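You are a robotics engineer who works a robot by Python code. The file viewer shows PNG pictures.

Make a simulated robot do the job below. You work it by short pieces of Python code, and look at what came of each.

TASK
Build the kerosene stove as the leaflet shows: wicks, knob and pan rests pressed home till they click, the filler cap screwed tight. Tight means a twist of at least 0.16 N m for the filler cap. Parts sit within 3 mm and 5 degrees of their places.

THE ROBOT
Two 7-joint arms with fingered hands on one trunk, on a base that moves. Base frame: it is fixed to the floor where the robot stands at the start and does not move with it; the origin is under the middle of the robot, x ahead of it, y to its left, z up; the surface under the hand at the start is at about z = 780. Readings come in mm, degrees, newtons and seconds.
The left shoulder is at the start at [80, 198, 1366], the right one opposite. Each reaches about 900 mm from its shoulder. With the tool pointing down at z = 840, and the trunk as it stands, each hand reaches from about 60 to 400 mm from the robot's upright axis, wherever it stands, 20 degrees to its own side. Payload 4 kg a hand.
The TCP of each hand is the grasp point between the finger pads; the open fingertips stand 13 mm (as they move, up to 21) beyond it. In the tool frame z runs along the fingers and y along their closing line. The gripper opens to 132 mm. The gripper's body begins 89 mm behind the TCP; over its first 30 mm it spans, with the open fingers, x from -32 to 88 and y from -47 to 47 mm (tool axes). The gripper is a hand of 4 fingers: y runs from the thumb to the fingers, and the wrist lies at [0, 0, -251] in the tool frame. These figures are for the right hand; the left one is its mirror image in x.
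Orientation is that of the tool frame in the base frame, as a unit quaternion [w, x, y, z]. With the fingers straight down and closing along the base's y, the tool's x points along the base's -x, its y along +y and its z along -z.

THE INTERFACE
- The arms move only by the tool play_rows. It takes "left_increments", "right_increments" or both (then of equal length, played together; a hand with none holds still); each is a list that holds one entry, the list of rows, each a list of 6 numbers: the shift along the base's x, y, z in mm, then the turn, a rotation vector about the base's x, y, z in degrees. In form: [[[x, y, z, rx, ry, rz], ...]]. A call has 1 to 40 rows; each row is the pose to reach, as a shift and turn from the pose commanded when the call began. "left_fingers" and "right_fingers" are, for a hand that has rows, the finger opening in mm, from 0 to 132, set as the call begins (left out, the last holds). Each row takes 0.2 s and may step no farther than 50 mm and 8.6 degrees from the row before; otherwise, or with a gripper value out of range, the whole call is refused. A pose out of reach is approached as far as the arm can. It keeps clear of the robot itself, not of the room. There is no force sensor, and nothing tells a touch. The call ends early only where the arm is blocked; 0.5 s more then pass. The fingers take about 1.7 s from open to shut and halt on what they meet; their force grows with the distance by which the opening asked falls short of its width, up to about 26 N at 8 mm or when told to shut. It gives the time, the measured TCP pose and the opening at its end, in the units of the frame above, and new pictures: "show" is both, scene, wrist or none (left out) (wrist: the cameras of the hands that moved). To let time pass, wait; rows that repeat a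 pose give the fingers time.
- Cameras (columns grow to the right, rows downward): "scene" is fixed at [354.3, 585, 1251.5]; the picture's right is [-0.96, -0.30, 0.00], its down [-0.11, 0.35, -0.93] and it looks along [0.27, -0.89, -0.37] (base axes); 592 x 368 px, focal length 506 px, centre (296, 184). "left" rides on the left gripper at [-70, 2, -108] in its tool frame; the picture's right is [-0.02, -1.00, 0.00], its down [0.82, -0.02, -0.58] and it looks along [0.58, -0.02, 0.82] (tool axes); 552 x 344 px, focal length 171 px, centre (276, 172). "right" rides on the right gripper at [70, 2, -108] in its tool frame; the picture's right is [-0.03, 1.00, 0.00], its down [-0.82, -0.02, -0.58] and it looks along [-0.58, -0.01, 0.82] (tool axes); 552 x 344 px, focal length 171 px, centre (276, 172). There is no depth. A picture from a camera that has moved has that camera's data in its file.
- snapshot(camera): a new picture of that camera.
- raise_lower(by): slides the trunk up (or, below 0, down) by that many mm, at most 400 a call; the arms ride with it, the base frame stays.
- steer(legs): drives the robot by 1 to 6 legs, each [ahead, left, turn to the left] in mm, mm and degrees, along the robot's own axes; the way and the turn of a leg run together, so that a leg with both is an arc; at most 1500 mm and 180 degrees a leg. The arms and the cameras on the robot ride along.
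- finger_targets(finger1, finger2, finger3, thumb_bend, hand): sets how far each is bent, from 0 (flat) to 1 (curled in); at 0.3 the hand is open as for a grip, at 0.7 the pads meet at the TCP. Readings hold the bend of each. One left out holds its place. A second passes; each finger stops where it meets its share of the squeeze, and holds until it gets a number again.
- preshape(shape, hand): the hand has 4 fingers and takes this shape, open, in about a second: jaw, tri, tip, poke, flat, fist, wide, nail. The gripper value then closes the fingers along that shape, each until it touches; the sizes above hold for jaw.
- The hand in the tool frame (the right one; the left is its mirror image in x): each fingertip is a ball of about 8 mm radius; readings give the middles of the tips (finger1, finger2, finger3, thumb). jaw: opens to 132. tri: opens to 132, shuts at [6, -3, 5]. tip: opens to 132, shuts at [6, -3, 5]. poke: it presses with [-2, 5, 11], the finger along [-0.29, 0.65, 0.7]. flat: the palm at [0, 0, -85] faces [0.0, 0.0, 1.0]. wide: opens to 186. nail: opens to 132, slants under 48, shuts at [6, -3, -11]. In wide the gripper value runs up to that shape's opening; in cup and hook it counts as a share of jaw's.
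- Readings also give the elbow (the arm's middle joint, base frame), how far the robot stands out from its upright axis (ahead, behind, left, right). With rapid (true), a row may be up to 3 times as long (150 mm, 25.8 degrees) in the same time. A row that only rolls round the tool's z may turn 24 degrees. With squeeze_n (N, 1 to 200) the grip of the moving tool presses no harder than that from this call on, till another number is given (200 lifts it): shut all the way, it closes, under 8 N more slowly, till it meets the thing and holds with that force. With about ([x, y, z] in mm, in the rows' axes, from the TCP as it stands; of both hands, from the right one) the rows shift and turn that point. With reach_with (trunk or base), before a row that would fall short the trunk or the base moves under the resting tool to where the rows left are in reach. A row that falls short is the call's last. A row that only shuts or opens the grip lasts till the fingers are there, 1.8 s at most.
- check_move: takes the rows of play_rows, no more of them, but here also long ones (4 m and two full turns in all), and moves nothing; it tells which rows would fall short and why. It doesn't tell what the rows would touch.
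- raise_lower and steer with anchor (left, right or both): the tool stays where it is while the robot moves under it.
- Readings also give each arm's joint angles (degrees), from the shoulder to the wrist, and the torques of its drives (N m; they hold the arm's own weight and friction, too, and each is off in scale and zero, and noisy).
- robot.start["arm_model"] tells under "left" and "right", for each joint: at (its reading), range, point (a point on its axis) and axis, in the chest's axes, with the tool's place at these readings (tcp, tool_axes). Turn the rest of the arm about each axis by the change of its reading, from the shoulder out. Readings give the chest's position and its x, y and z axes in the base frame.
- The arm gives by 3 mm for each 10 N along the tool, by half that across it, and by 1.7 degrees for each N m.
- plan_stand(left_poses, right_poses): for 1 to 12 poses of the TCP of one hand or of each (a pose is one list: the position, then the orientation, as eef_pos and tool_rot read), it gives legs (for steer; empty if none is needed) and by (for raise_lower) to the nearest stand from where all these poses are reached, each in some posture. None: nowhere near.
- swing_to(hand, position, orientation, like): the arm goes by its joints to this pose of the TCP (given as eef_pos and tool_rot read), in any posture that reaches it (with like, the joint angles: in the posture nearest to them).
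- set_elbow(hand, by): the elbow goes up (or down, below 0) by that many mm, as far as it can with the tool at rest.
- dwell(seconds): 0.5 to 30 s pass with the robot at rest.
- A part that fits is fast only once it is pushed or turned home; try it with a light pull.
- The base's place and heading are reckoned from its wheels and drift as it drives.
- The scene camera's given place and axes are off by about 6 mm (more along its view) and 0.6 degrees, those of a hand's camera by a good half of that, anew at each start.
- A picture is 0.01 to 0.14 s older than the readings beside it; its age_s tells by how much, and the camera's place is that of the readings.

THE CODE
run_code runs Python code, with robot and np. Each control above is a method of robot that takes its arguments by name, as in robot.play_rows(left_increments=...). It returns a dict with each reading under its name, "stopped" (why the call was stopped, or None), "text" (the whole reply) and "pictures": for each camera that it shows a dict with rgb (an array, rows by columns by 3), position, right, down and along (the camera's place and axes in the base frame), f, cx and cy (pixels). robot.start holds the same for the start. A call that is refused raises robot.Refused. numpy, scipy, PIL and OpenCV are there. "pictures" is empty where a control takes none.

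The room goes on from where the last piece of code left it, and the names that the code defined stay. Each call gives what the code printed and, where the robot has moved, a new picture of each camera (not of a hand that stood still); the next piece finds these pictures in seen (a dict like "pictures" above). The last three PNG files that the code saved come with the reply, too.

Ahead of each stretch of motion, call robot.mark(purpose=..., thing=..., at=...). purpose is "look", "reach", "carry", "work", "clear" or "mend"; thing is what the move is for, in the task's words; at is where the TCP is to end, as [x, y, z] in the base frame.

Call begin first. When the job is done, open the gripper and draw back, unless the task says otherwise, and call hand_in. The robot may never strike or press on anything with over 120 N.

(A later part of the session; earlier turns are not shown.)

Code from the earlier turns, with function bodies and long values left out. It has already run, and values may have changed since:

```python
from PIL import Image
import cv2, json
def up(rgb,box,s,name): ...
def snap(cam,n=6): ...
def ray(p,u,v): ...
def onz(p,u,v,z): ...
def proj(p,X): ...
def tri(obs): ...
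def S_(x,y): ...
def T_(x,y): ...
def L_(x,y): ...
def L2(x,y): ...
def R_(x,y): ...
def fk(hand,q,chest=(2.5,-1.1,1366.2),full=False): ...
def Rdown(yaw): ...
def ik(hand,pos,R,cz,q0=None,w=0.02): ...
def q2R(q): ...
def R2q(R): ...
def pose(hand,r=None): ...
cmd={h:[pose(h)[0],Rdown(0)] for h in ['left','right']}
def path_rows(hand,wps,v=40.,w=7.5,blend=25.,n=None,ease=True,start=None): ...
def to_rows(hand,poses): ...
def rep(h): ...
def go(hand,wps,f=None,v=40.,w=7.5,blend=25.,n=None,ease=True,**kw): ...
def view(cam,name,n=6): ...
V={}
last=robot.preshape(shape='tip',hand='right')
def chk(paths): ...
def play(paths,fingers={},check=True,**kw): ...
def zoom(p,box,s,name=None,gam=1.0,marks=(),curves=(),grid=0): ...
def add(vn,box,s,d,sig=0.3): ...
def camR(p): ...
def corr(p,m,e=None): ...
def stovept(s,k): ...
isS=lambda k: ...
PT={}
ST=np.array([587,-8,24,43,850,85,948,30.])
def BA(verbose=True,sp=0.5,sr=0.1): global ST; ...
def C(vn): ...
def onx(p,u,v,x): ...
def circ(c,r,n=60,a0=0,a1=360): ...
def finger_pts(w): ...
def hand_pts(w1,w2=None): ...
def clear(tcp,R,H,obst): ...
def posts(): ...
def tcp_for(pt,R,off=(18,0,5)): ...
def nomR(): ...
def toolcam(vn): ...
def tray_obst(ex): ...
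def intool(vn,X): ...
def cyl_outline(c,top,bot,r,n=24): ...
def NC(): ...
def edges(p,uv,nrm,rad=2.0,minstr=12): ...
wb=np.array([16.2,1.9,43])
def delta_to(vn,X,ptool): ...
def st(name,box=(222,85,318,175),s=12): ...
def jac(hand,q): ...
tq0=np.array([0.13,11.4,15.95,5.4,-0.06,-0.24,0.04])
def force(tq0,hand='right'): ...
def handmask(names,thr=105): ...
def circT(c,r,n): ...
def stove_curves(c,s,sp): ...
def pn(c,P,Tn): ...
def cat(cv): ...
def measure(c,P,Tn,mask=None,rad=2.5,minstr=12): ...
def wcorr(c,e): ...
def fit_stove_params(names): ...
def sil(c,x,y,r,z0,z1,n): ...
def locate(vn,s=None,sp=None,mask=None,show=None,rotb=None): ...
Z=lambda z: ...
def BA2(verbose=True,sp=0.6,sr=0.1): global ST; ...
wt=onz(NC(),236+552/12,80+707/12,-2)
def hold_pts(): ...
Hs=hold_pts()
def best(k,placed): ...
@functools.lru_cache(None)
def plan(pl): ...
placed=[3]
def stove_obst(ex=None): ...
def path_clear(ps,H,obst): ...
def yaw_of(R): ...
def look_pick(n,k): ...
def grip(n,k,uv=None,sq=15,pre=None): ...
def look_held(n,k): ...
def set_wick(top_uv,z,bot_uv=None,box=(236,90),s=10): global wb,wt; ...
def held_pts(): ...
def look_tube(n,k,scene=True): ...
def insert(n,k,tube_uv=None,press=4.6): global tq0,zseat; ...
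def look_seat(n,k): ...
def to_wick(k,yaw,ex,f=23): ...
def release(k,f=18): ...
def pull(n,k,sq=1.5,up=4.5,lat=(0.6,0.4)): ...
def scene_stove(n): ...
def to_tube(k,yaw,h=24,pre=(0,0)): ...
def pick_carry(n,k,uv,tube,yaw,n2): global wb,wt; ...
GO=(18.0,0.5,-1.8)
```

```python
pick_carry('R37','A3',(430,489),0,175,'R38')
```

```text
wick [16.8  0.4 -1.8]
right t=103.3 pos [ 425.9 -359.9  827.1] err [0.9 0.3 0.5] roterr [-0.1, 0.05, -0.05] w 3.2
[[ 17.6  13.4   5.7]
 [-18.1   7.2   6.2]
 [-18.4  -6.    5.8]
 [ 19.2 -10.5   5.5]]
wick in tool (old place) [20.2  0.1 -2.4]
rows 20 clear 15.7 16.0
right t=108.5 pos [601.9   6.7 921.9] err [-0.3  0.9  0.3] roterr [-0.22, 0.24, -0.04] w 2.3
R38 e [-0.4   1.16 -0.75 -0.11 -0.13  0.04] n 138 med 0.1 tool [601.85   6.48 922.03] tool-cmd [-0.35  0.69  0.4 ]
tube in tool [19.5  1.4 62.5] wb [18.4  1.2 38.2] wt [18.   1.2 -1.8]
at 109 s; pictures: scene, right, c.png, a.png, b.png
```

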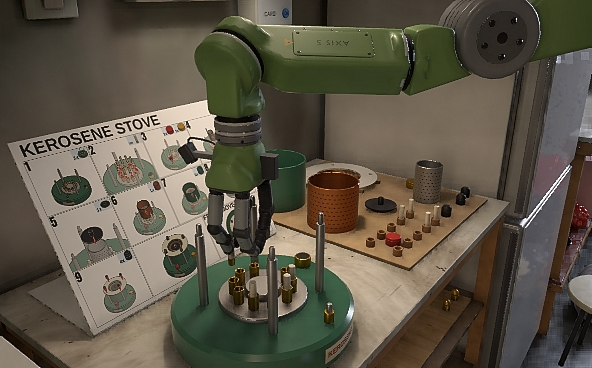

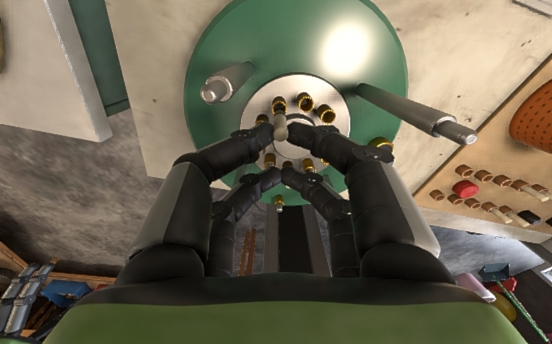

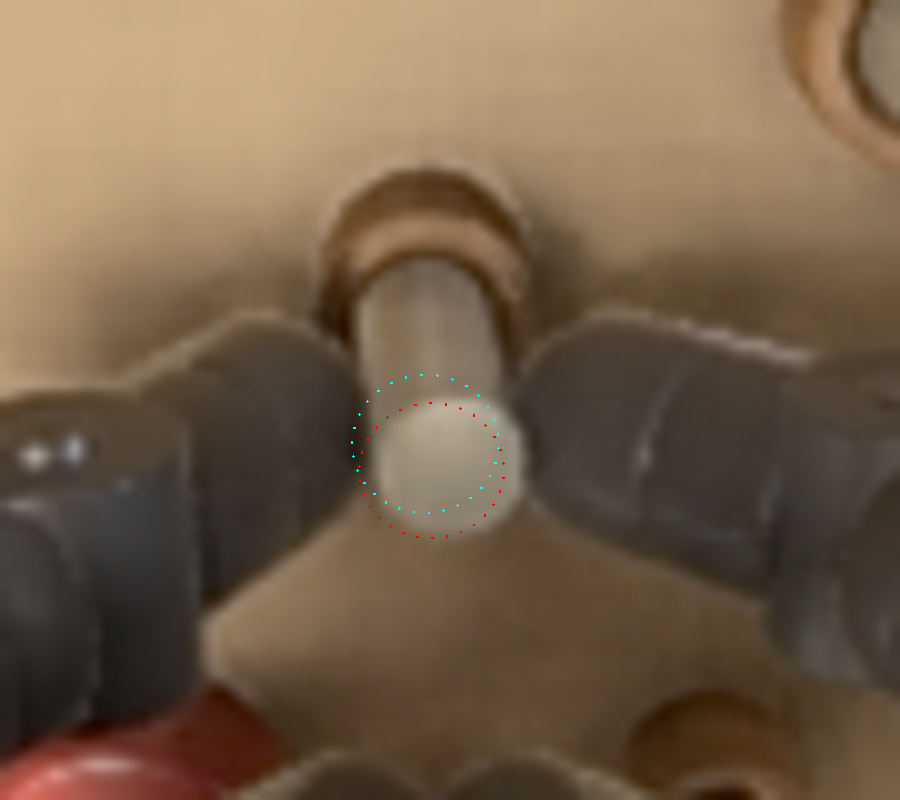

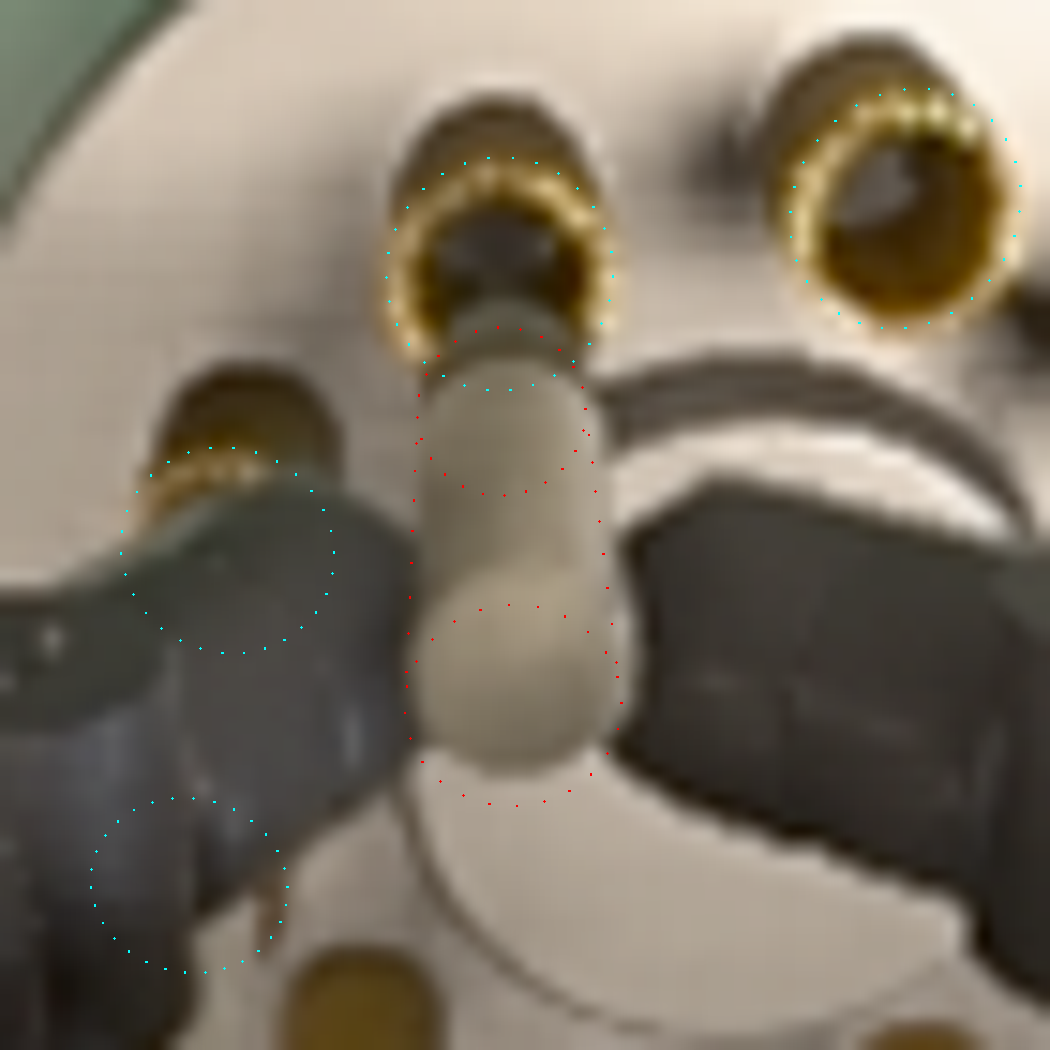

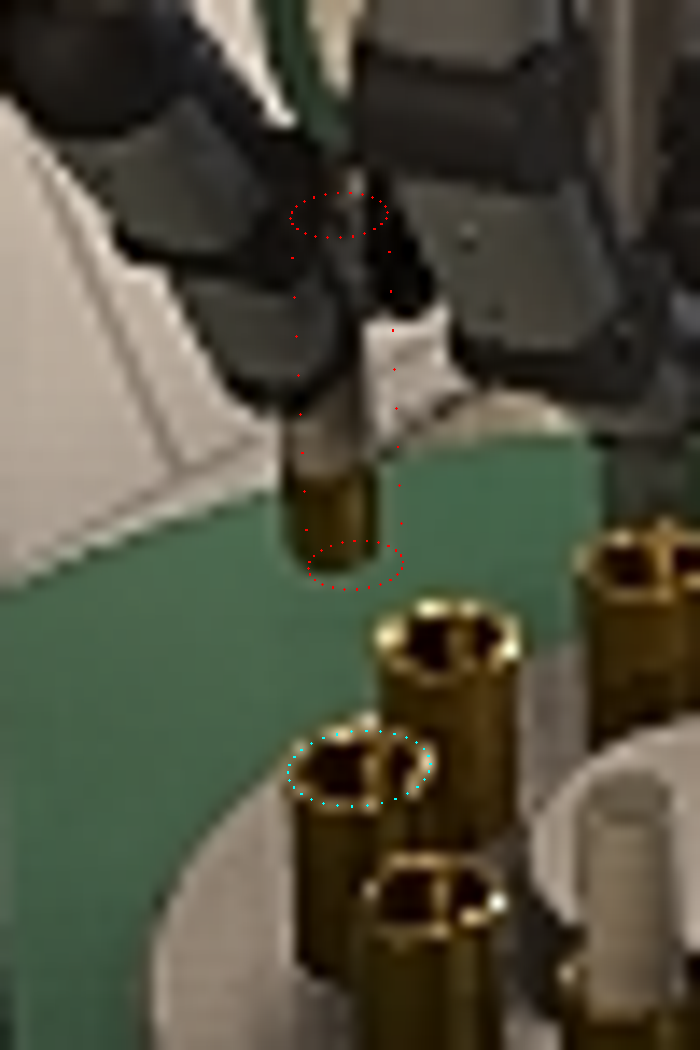

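```python
set_wick((518,672),-1.8,(506,380),(246,90),15); wt[0]+=0.3; wb[0]+=0.2
insert('R38',0,(501,277),press=6.8); look_seat('R39',0)
```

```text
wt [19.7  1.4 -1.8] wb [20.3  1.5 38.2]
pick-model [-0.  -0.1  0. ]
shift [ -1.1  -0.1 -24.3] [ -0.8  -0.5 -45.8]
right t=111.1 pos [603.1   6.  879.9] err [ 1.7  0.7 10.8] roterr [0.44, -0.48, -0.16] w 4.0
R39 e [-1.6   0.29 -1.19 -0.09 -0.1   0.11] n 121 med 0.12 tool [603.18   5.87 879.65] tool-cmd [ 1.82  0.54 10.57]
force (array([-6.8, -3.4, 20.3]), 14.212272687777965) wick top if unslipped [623.    2.7 881.6] tube [620.8   3.  859.4] [[17.9, 10.6, 4.3], [-18.3, 8.3, 4.3], [-18.3, -2.2, 2.9], [17.9, -8.1, 3.2]]
at 111 s; pictures: scene, right, a.png
```

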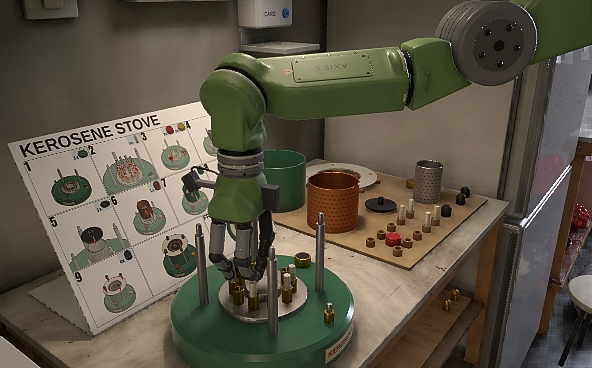

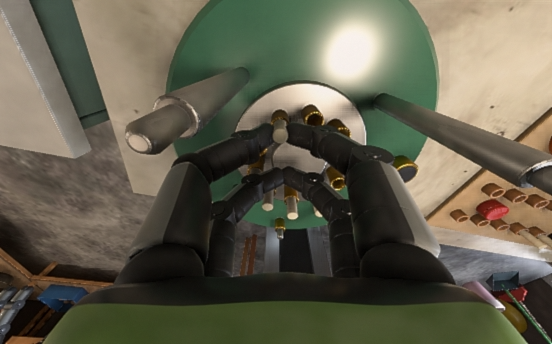

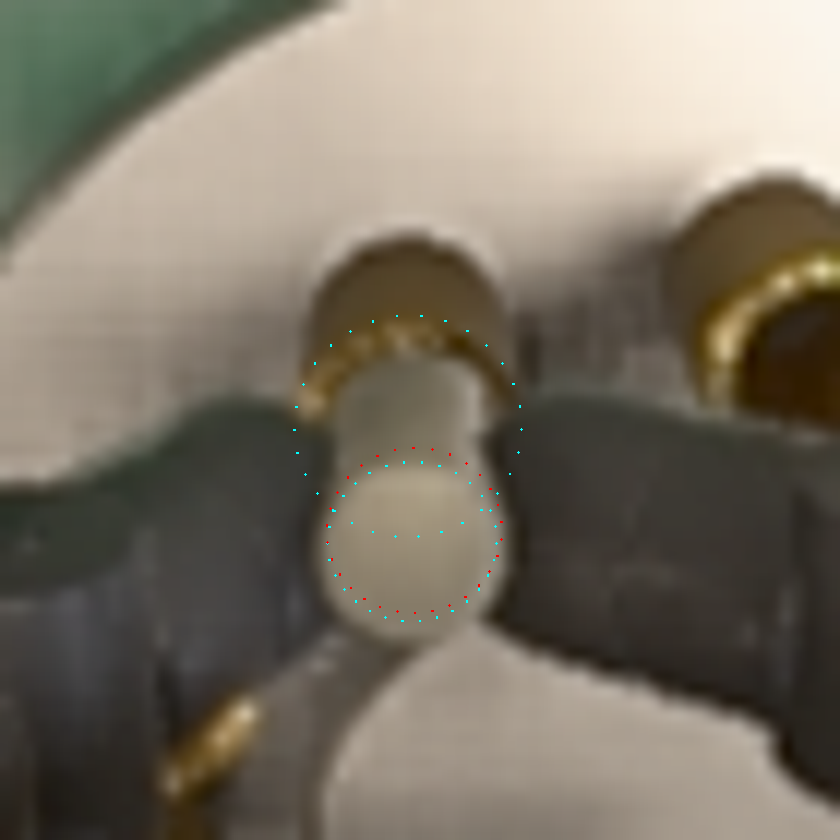

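```python
view('scene','S39'); p,Rt,c=V['R39']['loc']; cs=C('S39'); t=stovept(ST,'t0')
zoom(V['S39'],(180,130,310,310),7,'a.png',gam=0.7,curves=[proj(cs,circ([t[0],t[1],879],4.8,20))])
zoom(V['R39'],(200,90,360,240),8,'b.png',gam=0.6)
print(last['text'])
```

```text
time: 111.1
left_eef_pos: [278.6, 528.5, 859.3]
left_tool_rot: [0.001, -0.707, 0.708, 0.0]
left_gripper_width: 131.7
left_shape: jaw
left_bend: [0.3, 0.3, 0.3, 0.3]
left_fingertips: [[-18.3, 73.9, 5.3], [17.9, 73.8, 6.0], [17.2, -74.3, 4.2], [-17.9, -74.1, 4.5]]
left_joint angles: [58.9, -5.5, 27.8, 81.4, 132.8, 130.3, -106.1]
left_joint torques: [0.61, 10.26, 9.62, 6.85, 0.13, 0.05, 0.0]
left_elbow: [121.9, 267.0, 1074.0]
right_eef_pos: [603.1, 6.0, 879.9]
right_tool_rot: [-0.004, 0.999, -0.045, 0.004]
right_gripper_width: 4.0
right_shape: tip
right_bend: [0.69, 0.7, 0.73, 0.69]
right_fingertips: [[17.9, 10.6, 4.3], [-18.3, 8.3, 4.3], [-18.3, -2.2, 2.9], [17.9, -8.1, 3.2]]
right_joint angles: [-21.1, 34.3, 25.4, 25.8, 148.3, 102.5, -95.8]
right_joint torques: [-0.28, 5.98, 7.73, 2.12, -0.02, -1.4, -0.06]
right_elbow: [321.4, -107.5, 1191.6]
right joints allow a turn about the tool's z of: [270.0, -80.0]
trunk travel left (down, up): [-788.0, 52.0]
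robot x, y, heading: [0.2, 1.1, 0.2]
stands out: [697.0, 275.0, 623.0, 284.0]
chest position: [-1.5, 1.3, 1382.1]
chest axes: [[1.0, -0.0002, 0.001], [0.0002, 1.0, -0.0009], [-0.001, 0.0009, 1.0]]
at 111 s; pictures: a.png, b.png
```

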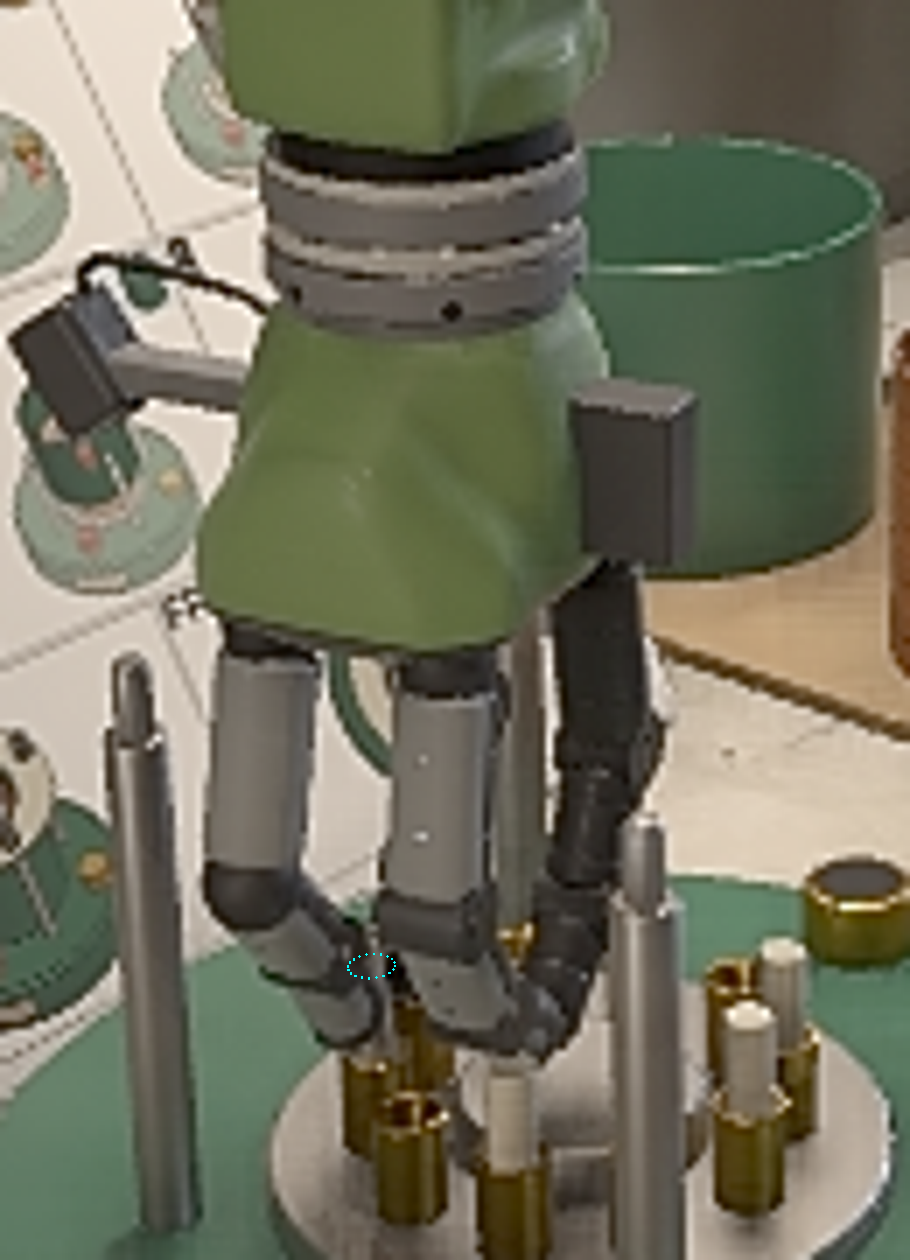

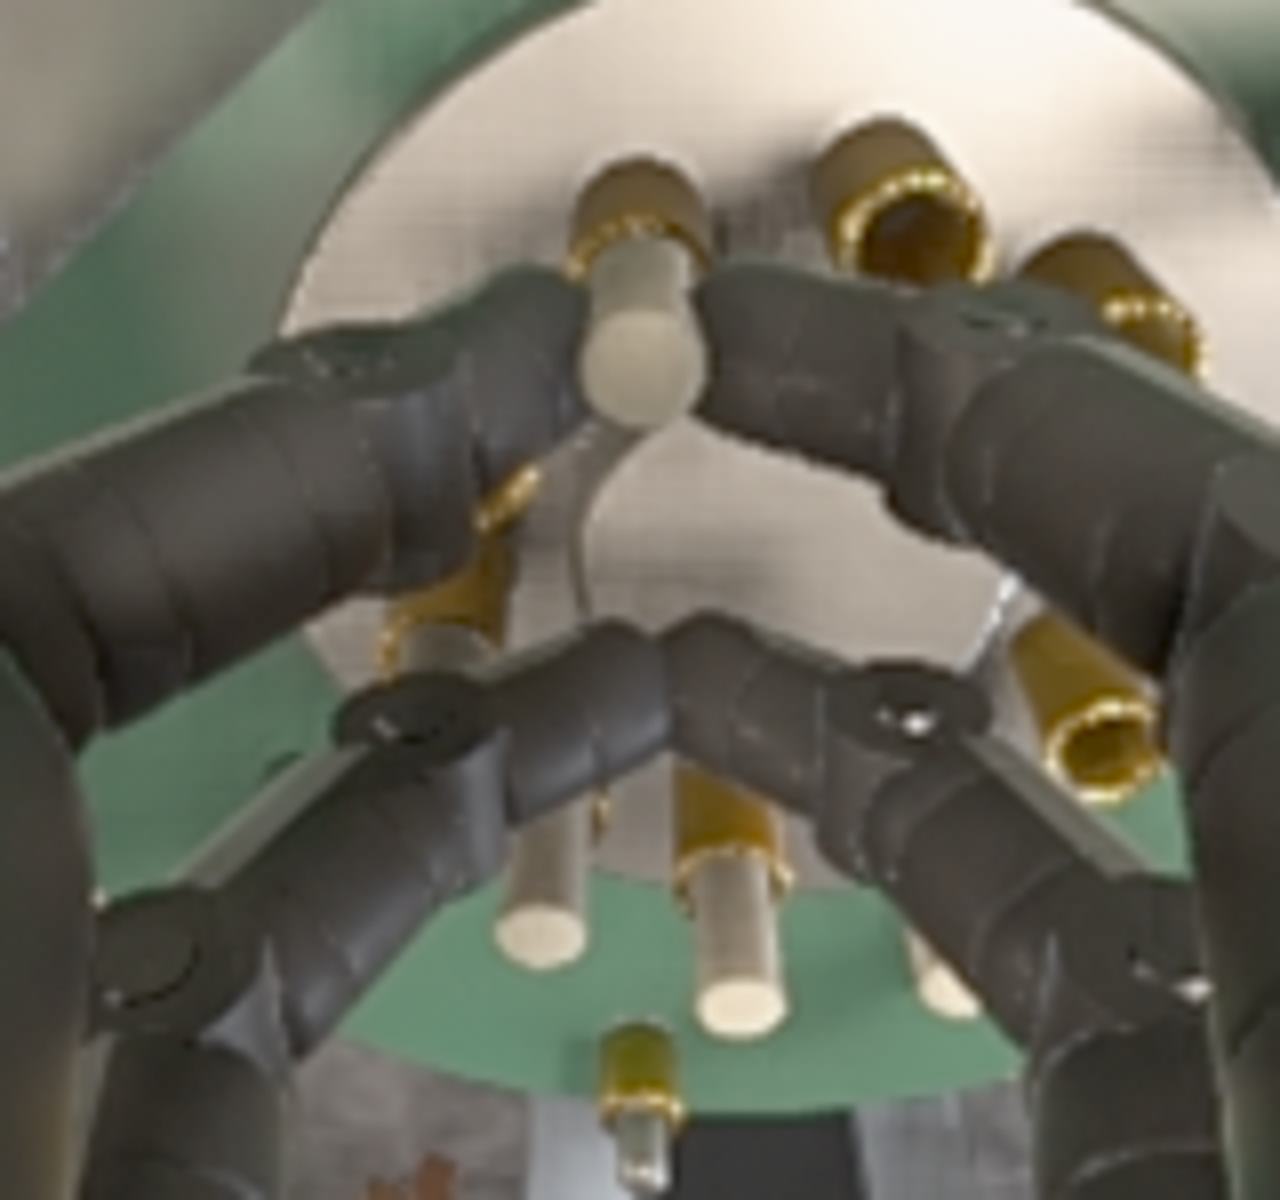

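```python
WT2=879.0
def seat_clear(k,y,pl,go=None,z=875.3):
    t=stovept(ST,'t%d'%k); R=Rdown(y); go=np.array(GO if go is None else go); tcp=np.r_[(t-R@go)[:2],z]
    return round(clear(tcp,R,Hs,posts()),1),round(clear(tcp,R,Hs,[(*stovept(ST,'t%d'%j)[:2],WT2,5) for j in pl if j!=k]),1)
print([(y,seat_clear(0,y,placed,(19,1.4,0))) for y in range(150,250,5)])
print(seat_clear(0,175,placed,(19,1.4,0),879.6))
for k,pl in [(8,placed+[0]),(1,placed+[0,8]),(9,placed+[0,8,1]),(6,placed+[0,8,1,9])]:
    print(k,[(y,*map(float,c)) for y in range(-90,250,5) for c in [seat_clear(k,y,pl)] if c[0]>3 and c[1]>-1])
```

```text
[(150, (np.float64(-1.2), np.float64(0.2))), (155, (np.float64(2.2), np.float64(-1.0))), (160, (np.float64(5.5), np.float64(-2.3))), (165, (np.float64(8.7), np.float64(-3.8))), (170, (np.float64(11.6), np.float64(-4.8))), (175, (np.float64(14.5), np.float64(-7.2))), (180, (np.float64(17.2), np.float64(-8.5))), (185, (np.float64(19.9), np.float64(-7.0))), (190, (np.float64(22.5), np.float64(-4.9))), (195, (np.float64(24.1), np.float64(-1.8))), (200, (np.float64(24.8), np.float64(1.2))), (205, (np.float64(21.3), np.float64(4.7))), (210, (np.float64(18.2), np.float64(8.2))), (215, (np.float64(16.0), np.float64(10.4))), (220, (np.float64(14.7), np.float64(9.4))), (225, (np.float64(14.5), np.float64(8.2))), (230, (np.float64(15.5), np.float64(7.5))), (235, (np.float64(17.5), np.float64(7.3))), (240, (np.float64(20.3), np.float64(7.5))), (245, (np.float64(23.6), np.float64(8.3)))]
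(np.float64(14.6), np.float64(-6.4))
8 [(65, 12.0, -0.6), (70, 14.8, 0.4), (75, 17.4, 1.3), (80, 20.0, -0.6), (145, 18.9, 0.8), (150, 16.1, 2.6), (155, 13.3, 4.2), (160, 10.3, 2.4), (165, 7.2, 0.9), (170, 4.0, -0.2)]
1 [(125, 5.2, 2.1), (130, 9.0, 0.7)]
9 [(-90, 12.4, 0.2), (-85, 12.1, 1.6), (-80, 10.8, 3.2), (-75, 9.1, 3.7), (-70, 7.0, 1.9), (-65, 4.3, -0.1), (35, 4.4, 0.1), (40, 7.1, 1.9), (45, 9.2, 3.6), (50, 10.9, 3.1), (55, 12.0, 1.5), (60, 12.4, 0.2)]
6 [(-55, 5.2, 2.1), (-50, 9.0, 0.7)]
at 111 s; pictures: none, as the robot has not moved
```

```python
t=stovept(ST,'t0'); ax=np.array([19.2,1.4,0]); off=np.array([-0.35,0.7,0.4])
def at(y,z): R=Rdown(y); return (np.r_[(t-R@ax-off)[:2],z],R)
p0=cmd['right'][0]; print(p0,at(175,888)[0],[seat_clear(0,y,placed,ax,888.5) for y in (175,180,185,190)])
robot.mark(purpose='mend',thing='wick',at=at(210,876)[0].tolist())
ps=[at(175,z) for z in (874,880,886)]+[at(y,z) for y,z in [(178,889),(185,889.5),(193,889),(201,888),(208,886),(210,885)]]
play({'right':ps})
look_tube('R40',0); print(last['right_fingertips'],force(tq0))
```

```text
[601.4   5.3 869.1] [602.2   5.4 888. ] [(np.float64(15.4), np.float64(-2.5)), (np.float64(18.3), np.float64(-1.5)), (np.float64(20.9), np.float64(0.7)), (np.float64(23.2), np.float64(3.2))]
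right t=113.2 pos [604.4  -6.4 885.1] err [ 0.6 -0.3  0.1] roterr [-0.06, 0.22, -0.09] w 3.9
R40 e [ 0.94 -0.05 -1.18 -0.1   0.31 -0.12] n 89 med 0.19 tool [605.39  -5.45 886.01] tool-cmd [1.55 0.65 1.01]
tube in tool [17.9  0.3 26.3] wb [20.5  1.5 38.2] wt [20.   1.4 -1.8]
[[17.9, 10.6, 4.3], [-18.2, 7.8, 4.5], [-18.0, -2.9, 4.5], [17.9, -8.1, 3.2]] (array([-2.4, -0.1,  1.9]), -0.3129608989389933)
at 113 s; pictures: scene, right, a.png, b.png
```

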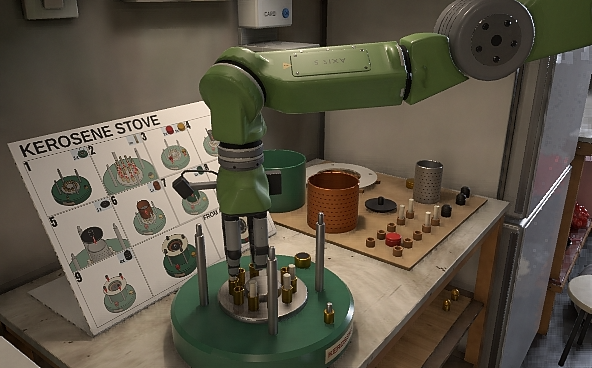

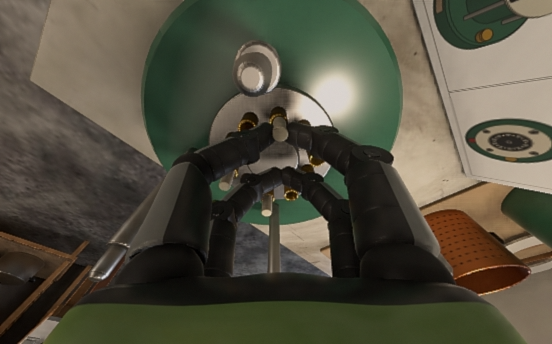

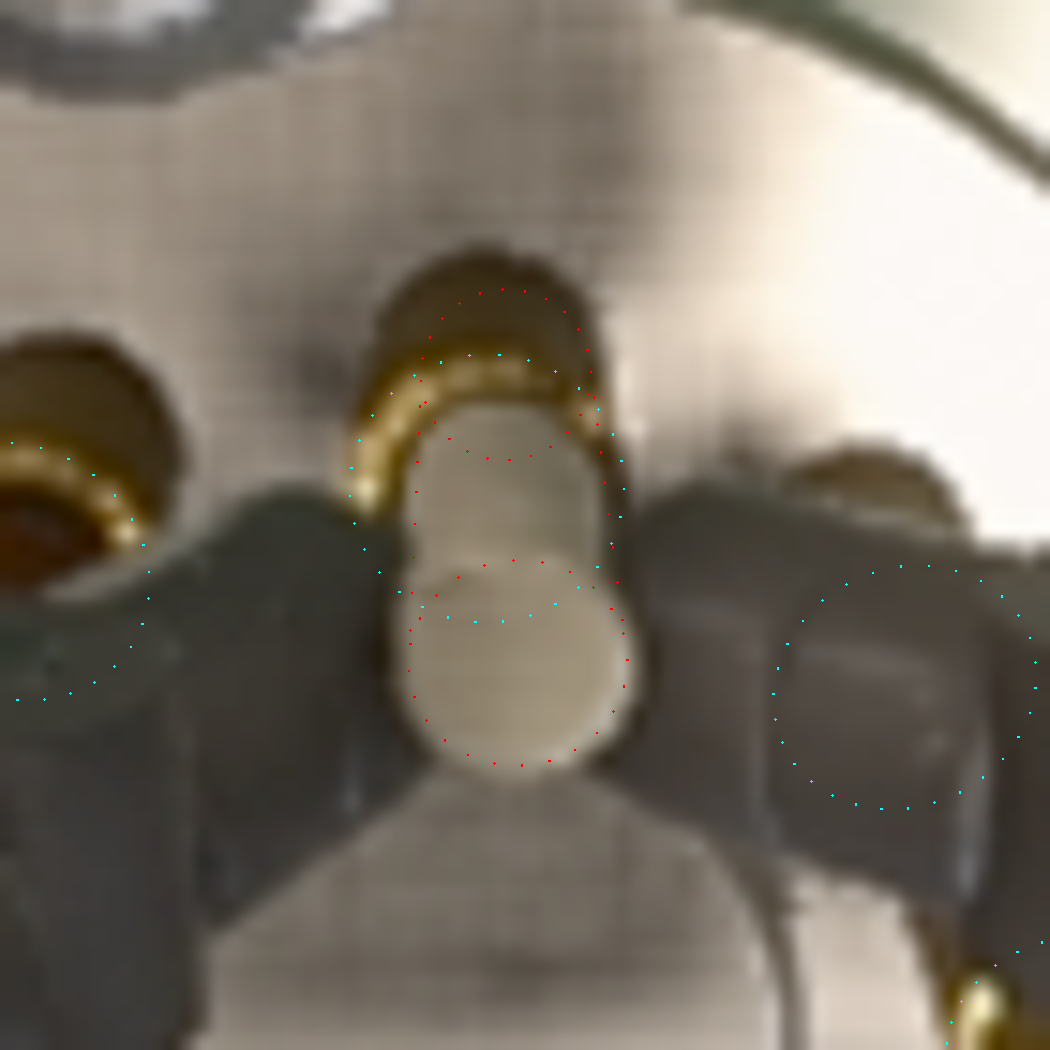

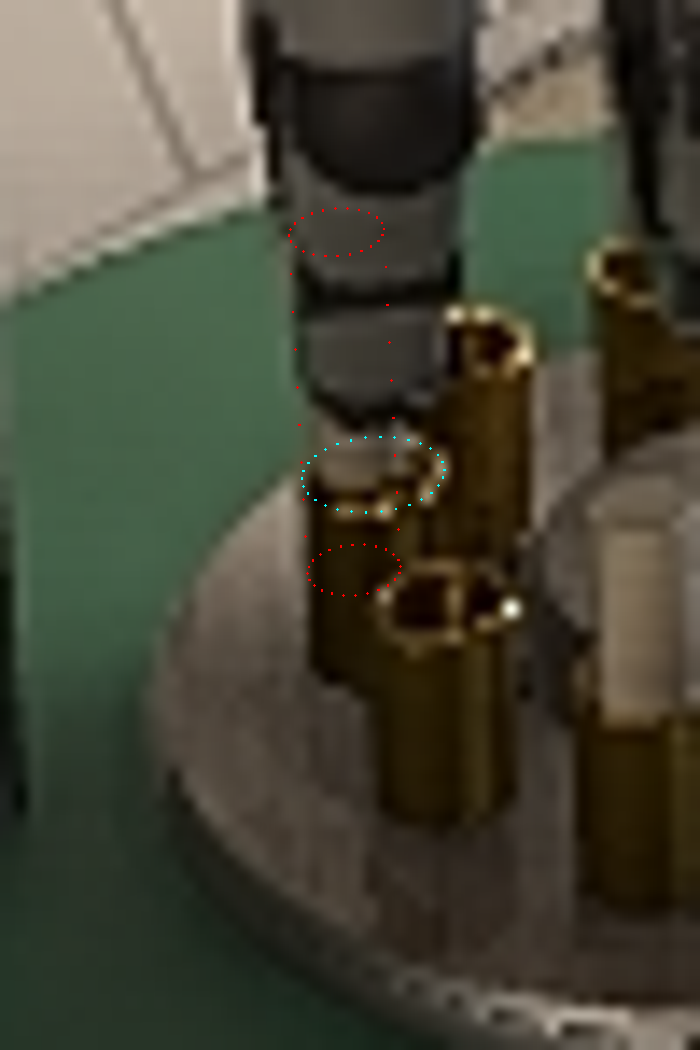

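```python
set_wick((517,668),-1.8,None,(246,90),15)
p0=cmd['right'][0].copy(); R=cmd['right'][1]; d=R@np.array([-1.9,-1.0,0]); zseat=875.6
robot.mark(purpose='work',thing='wick',at=[p0[0]+d[0],p0[1]+d[1],875.5])
play({'right':[(np.r_[(p0+d)[:2],z],R) for z in (884,880,876,873,870.5,868.6)]})
look_seat('R41',0)
```

```text
wt [19.9  1.4 -1.8] wb [19.9  1.4 38.2]
right t=114.8 pos [601.5  -6.6 872. ] err [-0.2 -0.4  3.4] roterr [-0.08, -0.14, -0.34] w 4.4
R41 e [-0.56  0.91  0.25 -0.02 -0.03  0.09] n 78 med 0.21 tool [602.36  -5.4  873.47] tool-cmd [0.66 0.78 4.87]
force (array([-5.7, -4.8, 10.8]), 4.517399398484629) wick top if unslipped [620.3   3.3 875.3] tube [620.8   3.  859.4] [[17.9, 10.6, 4.3], [-18.2, 7.8, 4.5], [-18.0, -2.9, 4.5], [17.9, -8.1, 3.2]]
at 115 s; pictures: scene, right, a.png
```

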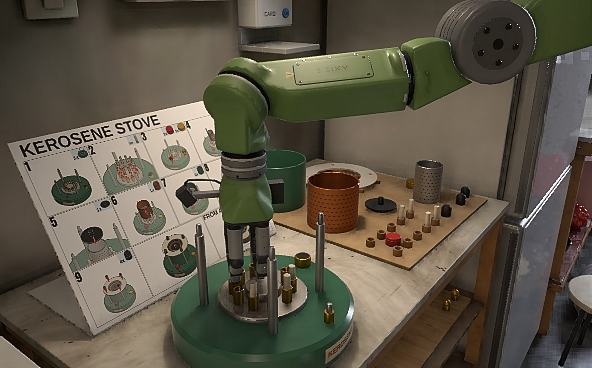

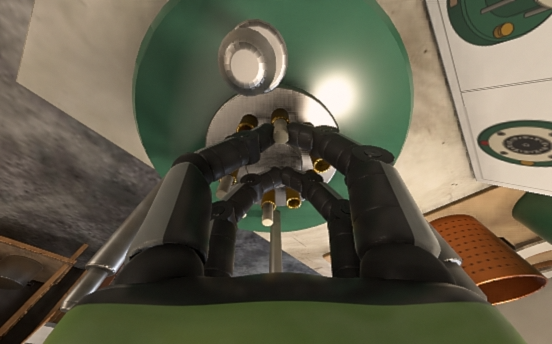

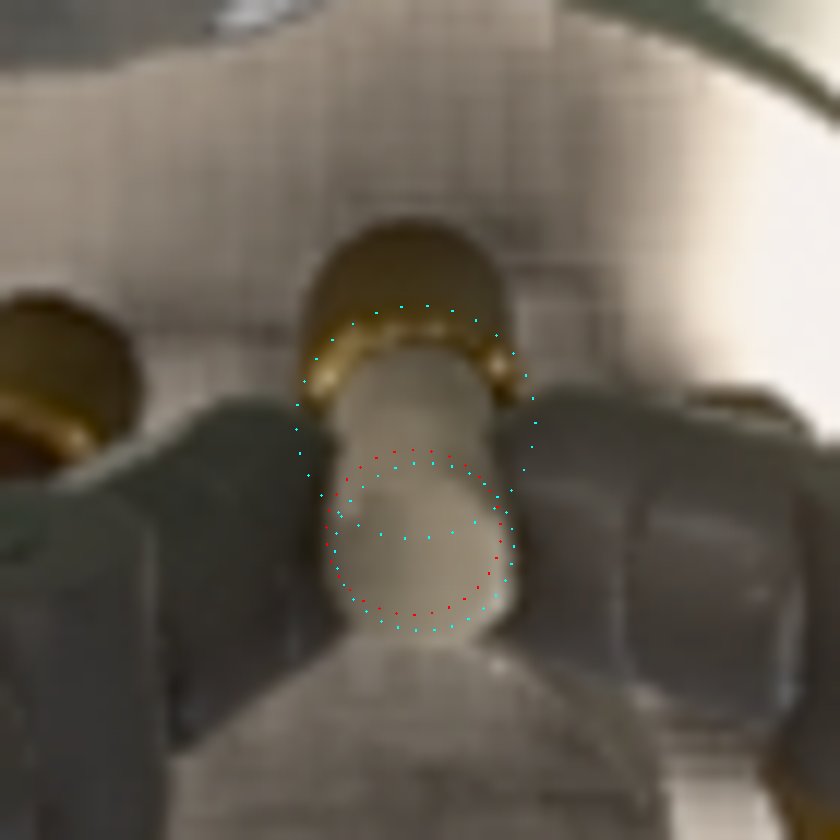

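```python
zseat=874.2
pull('R42',0,lat=(0.2,0.2)); print(last['right_joint torques'],tq0)
```

```text
right t=116.7 pos [602.8  -5.6 877.5] err [ 0.9  0.4 -0.4] roterr [-0.31, 0.27, -0.2] w 4.5
R42 e [ 0.4  -0.27 -0.95  0.03  0.27  0.2 ] n 104 med 0.24 tool [603.21  -5.78 878.47] tool-cmd [1.31 0.2  0.57]
force (array([-1.3, -0.5, -1.1]), -2.6727426930043348) wick top if unslipped [621.1   3.  880. ] tube [620.8   3.  859.4] [[18.0, 12.9, 5.1], [-18.5, 9.2, 4.8], [-18.3, -4.8, 5.6], [18.0, -10.3, 5.1]]
[0.0, 14.07, 18.46, 5.42, -0.15, -0.49, 0.0] [-0.1 11.9 17.6  5.2 -0.2 -0.2  0. ]
at 117 s; pictures: scene, right, a.png
```

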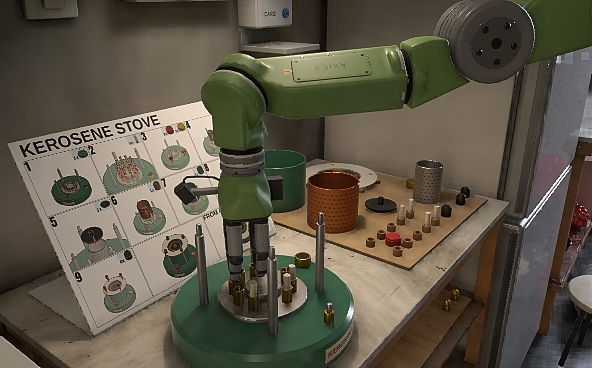

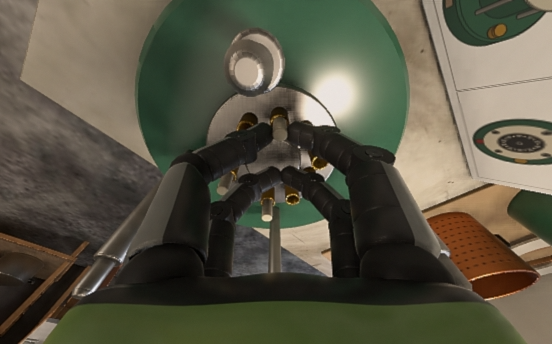

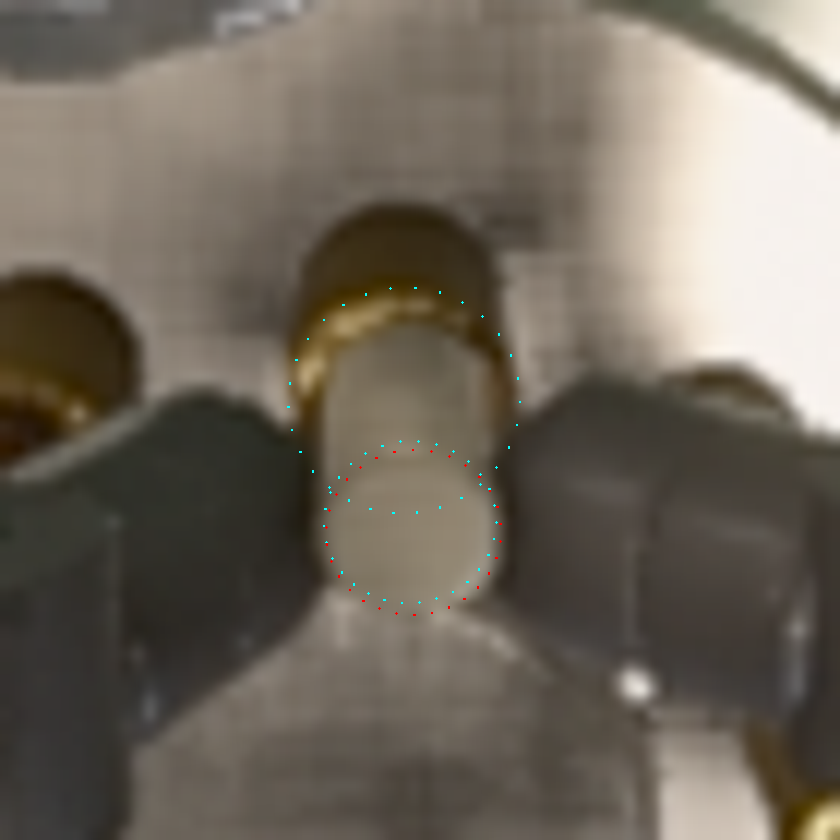

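```python
p0=cmd['right'][0].copy(); R=cmd['right'][1]
play({'right':[(p0+[-0.5,-0.2,0.3],R),(p0+[-0.5,-0.2,1.3],R),(p0+[-0.5,-0.2,2.0],R)]},{'right':0},squeeze_n=2.3)
look_seat('R43',0); print(last['right_joint torques'],tq0)
```

```text
right t=117.6 pos [602.4  -5.8 878. ] err [ 1.   0.4 -1.9] roterr [-0.45, 0.35, -0.34] w 3.5
R43 e [-0.17 -0.48 -0.88  0.26  0.16  0.7 ] n 92 med 0.19 tool [602.66  -6.23 878.82] tool-cmd [ 1.26 -0.05 -1.08]
force (array([-1.3, -1.2, -1. ]), -2.7326618079967657) wick top if unslipped [620.5   2.7 880.4] tube [620.8   3.  859.4] [[18.0, 12.9, 5.1], [-18.0, 8.0, 5.1], [-18.3, -4.8, 5.6], [18.0, -10.3, 5.1]]
[-0.67, 13.99, 18.66, 5.38, -0.04, -0.45, 0.05] [-0.1 11.9 17.6  5.2 -0.2 -0.2  0. ]
at 118 s; pictures: scene, a.png
```

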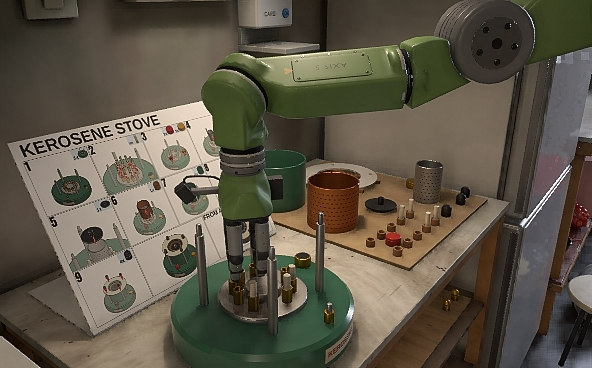

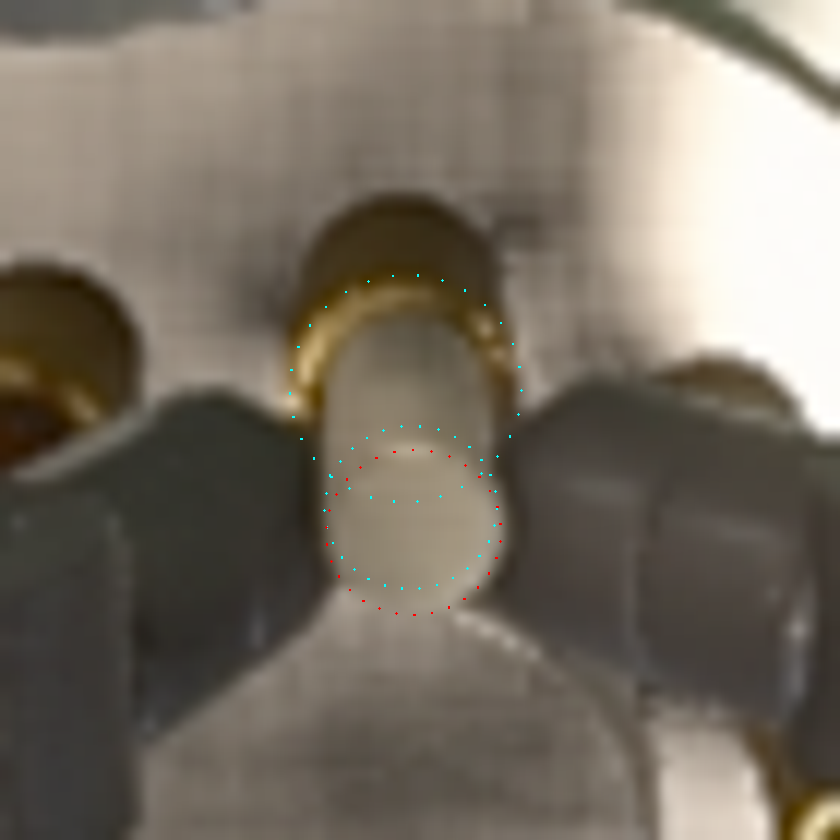

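```python
ims=[]
for n in ['R41','R42','R43']:
    c=V[n]['loc'][2]; t=stovept(ST,'pd')
    ims.append(zoom(V[n],(205,10,305,160),6,gam=0.7,curves=[proj(c,circ(t,2.3,40)),proj(c,circ([t[0],t[1],939],6.3,60))]))
W=Image.new('RGB',(1800,900)); [W.paste(im,(600*i,0)) for i,im in enumerate(ims)]; W.save('a.png')
def ecc(a,b,box):
    A=cv2.cvtColor(V[a]['rgb'],cv2.COLOR_RGB2GRAY).astype(np.float32); B=cv2.cvtColor(V[b]['rgb'],cv2.COLOR_RGB2GRAY).astype(np.float32)
    T=A[box[1]:box[3],box[0]:box[2]]; M=np.float32([[1,0,box[0]],[0,1,box[1]]])
    cc,M=cv2.findTransformECC(T,B,M,cv2.MOTION_AFFINE,(3,200,1e-6),None,1)
    ctr=np.array([T.shape[1]/2,T.shape[0]/2,1]); return round(cc,3),np.round(np.sqrt(np.linalg.det(M[:,:2])),4),np.round(M@ctr-ctr[:2]-box[:2],2).tolist()
print('post',ecc('R42','R43',(228,45,272,92)),'tank',ecc('R42','R43',(120,0,200,140)),ecc('R42','R43',(340,0,430,125)))
```

```text
post (0.991, np.float32(0.9908), [0.13, -3.11]) tank (0.996, np.float32(0.9938), [-0.08, -0.33]) (0.996, np.float32(0.9943), [0.21, -0.37])
at 118 s; pictures: a.png
```

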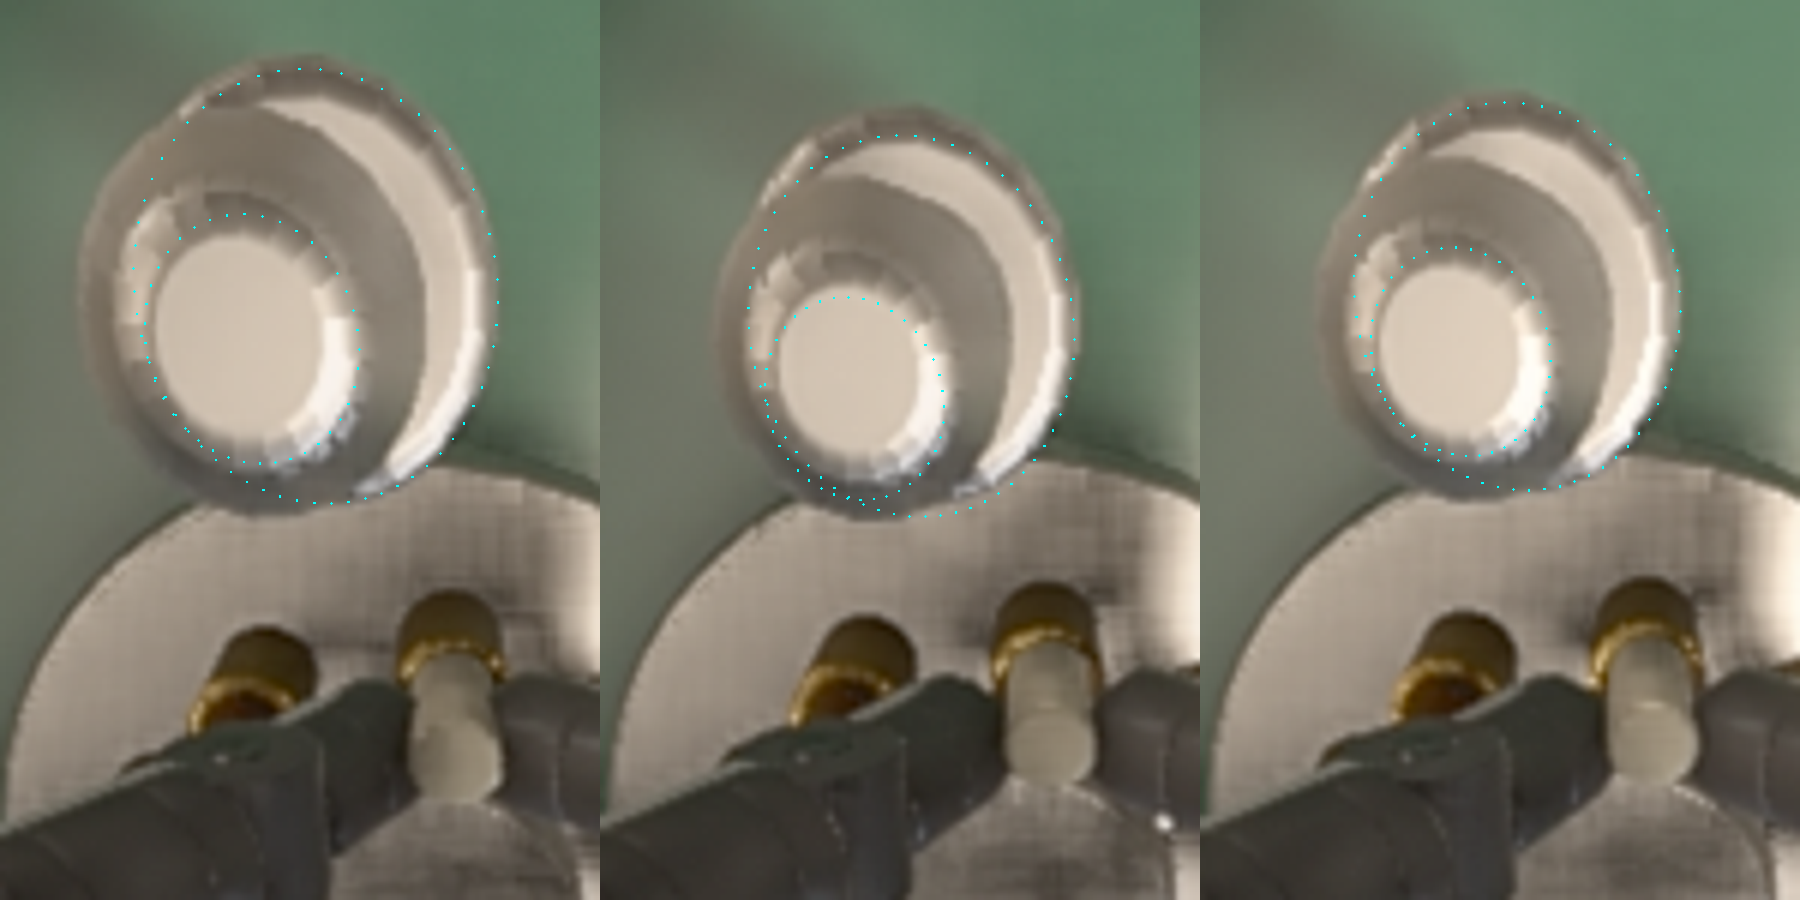

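```python
p0=cmd['right'][0].copy(); R=cmd['right'][1]
play({'right':[(p0+[0,0,1.3],R),(p0+[0,0,2.7],R),(p0+[0,0,4.0],R)]},{'right':0},squeeze_n=1.8)
look_seat('R44',0); print(last['right_joint torques'],tq0)
print('post',ecc('R43','R44',(228,42,272,89)),'tank',ecc('R43','R44',(120,0,200,140)))
```

```text
right t=118.7 pos [602.3  -7.2 883.5] err [ 0.9 -1.  -0.4] roterr [-0.31, 0.27, -0.2] w 2.0
R44 e [ 0.14  0.25 -0.25  0.07  0.31  0.71] n 102 med 0.18 tool [602.89  -6.65 883.85] tool-cmd [ 1.49 -0.47 -0.05]
force (array([-1.8, -0.4, -0.8]), -2.4831377279763274) wick top if unslipped [620.7   2.3 885.4] tube [620.8   3.  859.4] [[18.7, 12.2, 4.6], [-18.0, 8.0, 5.1], [-18.3, -4.8, 5.6], [17.8, -10.4, 6.3]]
[0.4, 13.7, 18.37, 5.87, -0.17, -0.57, 0.02] [-0.1 11.9 17.6  5.2 -0.2 -0.2  0. ]
post (0.987, np.float32(0.875), [1.2, -4.63]) tank (0.998, np.float32(0.9681), [2.29, -0.15])
at 119 s; pictures: scene, right, a.png
```

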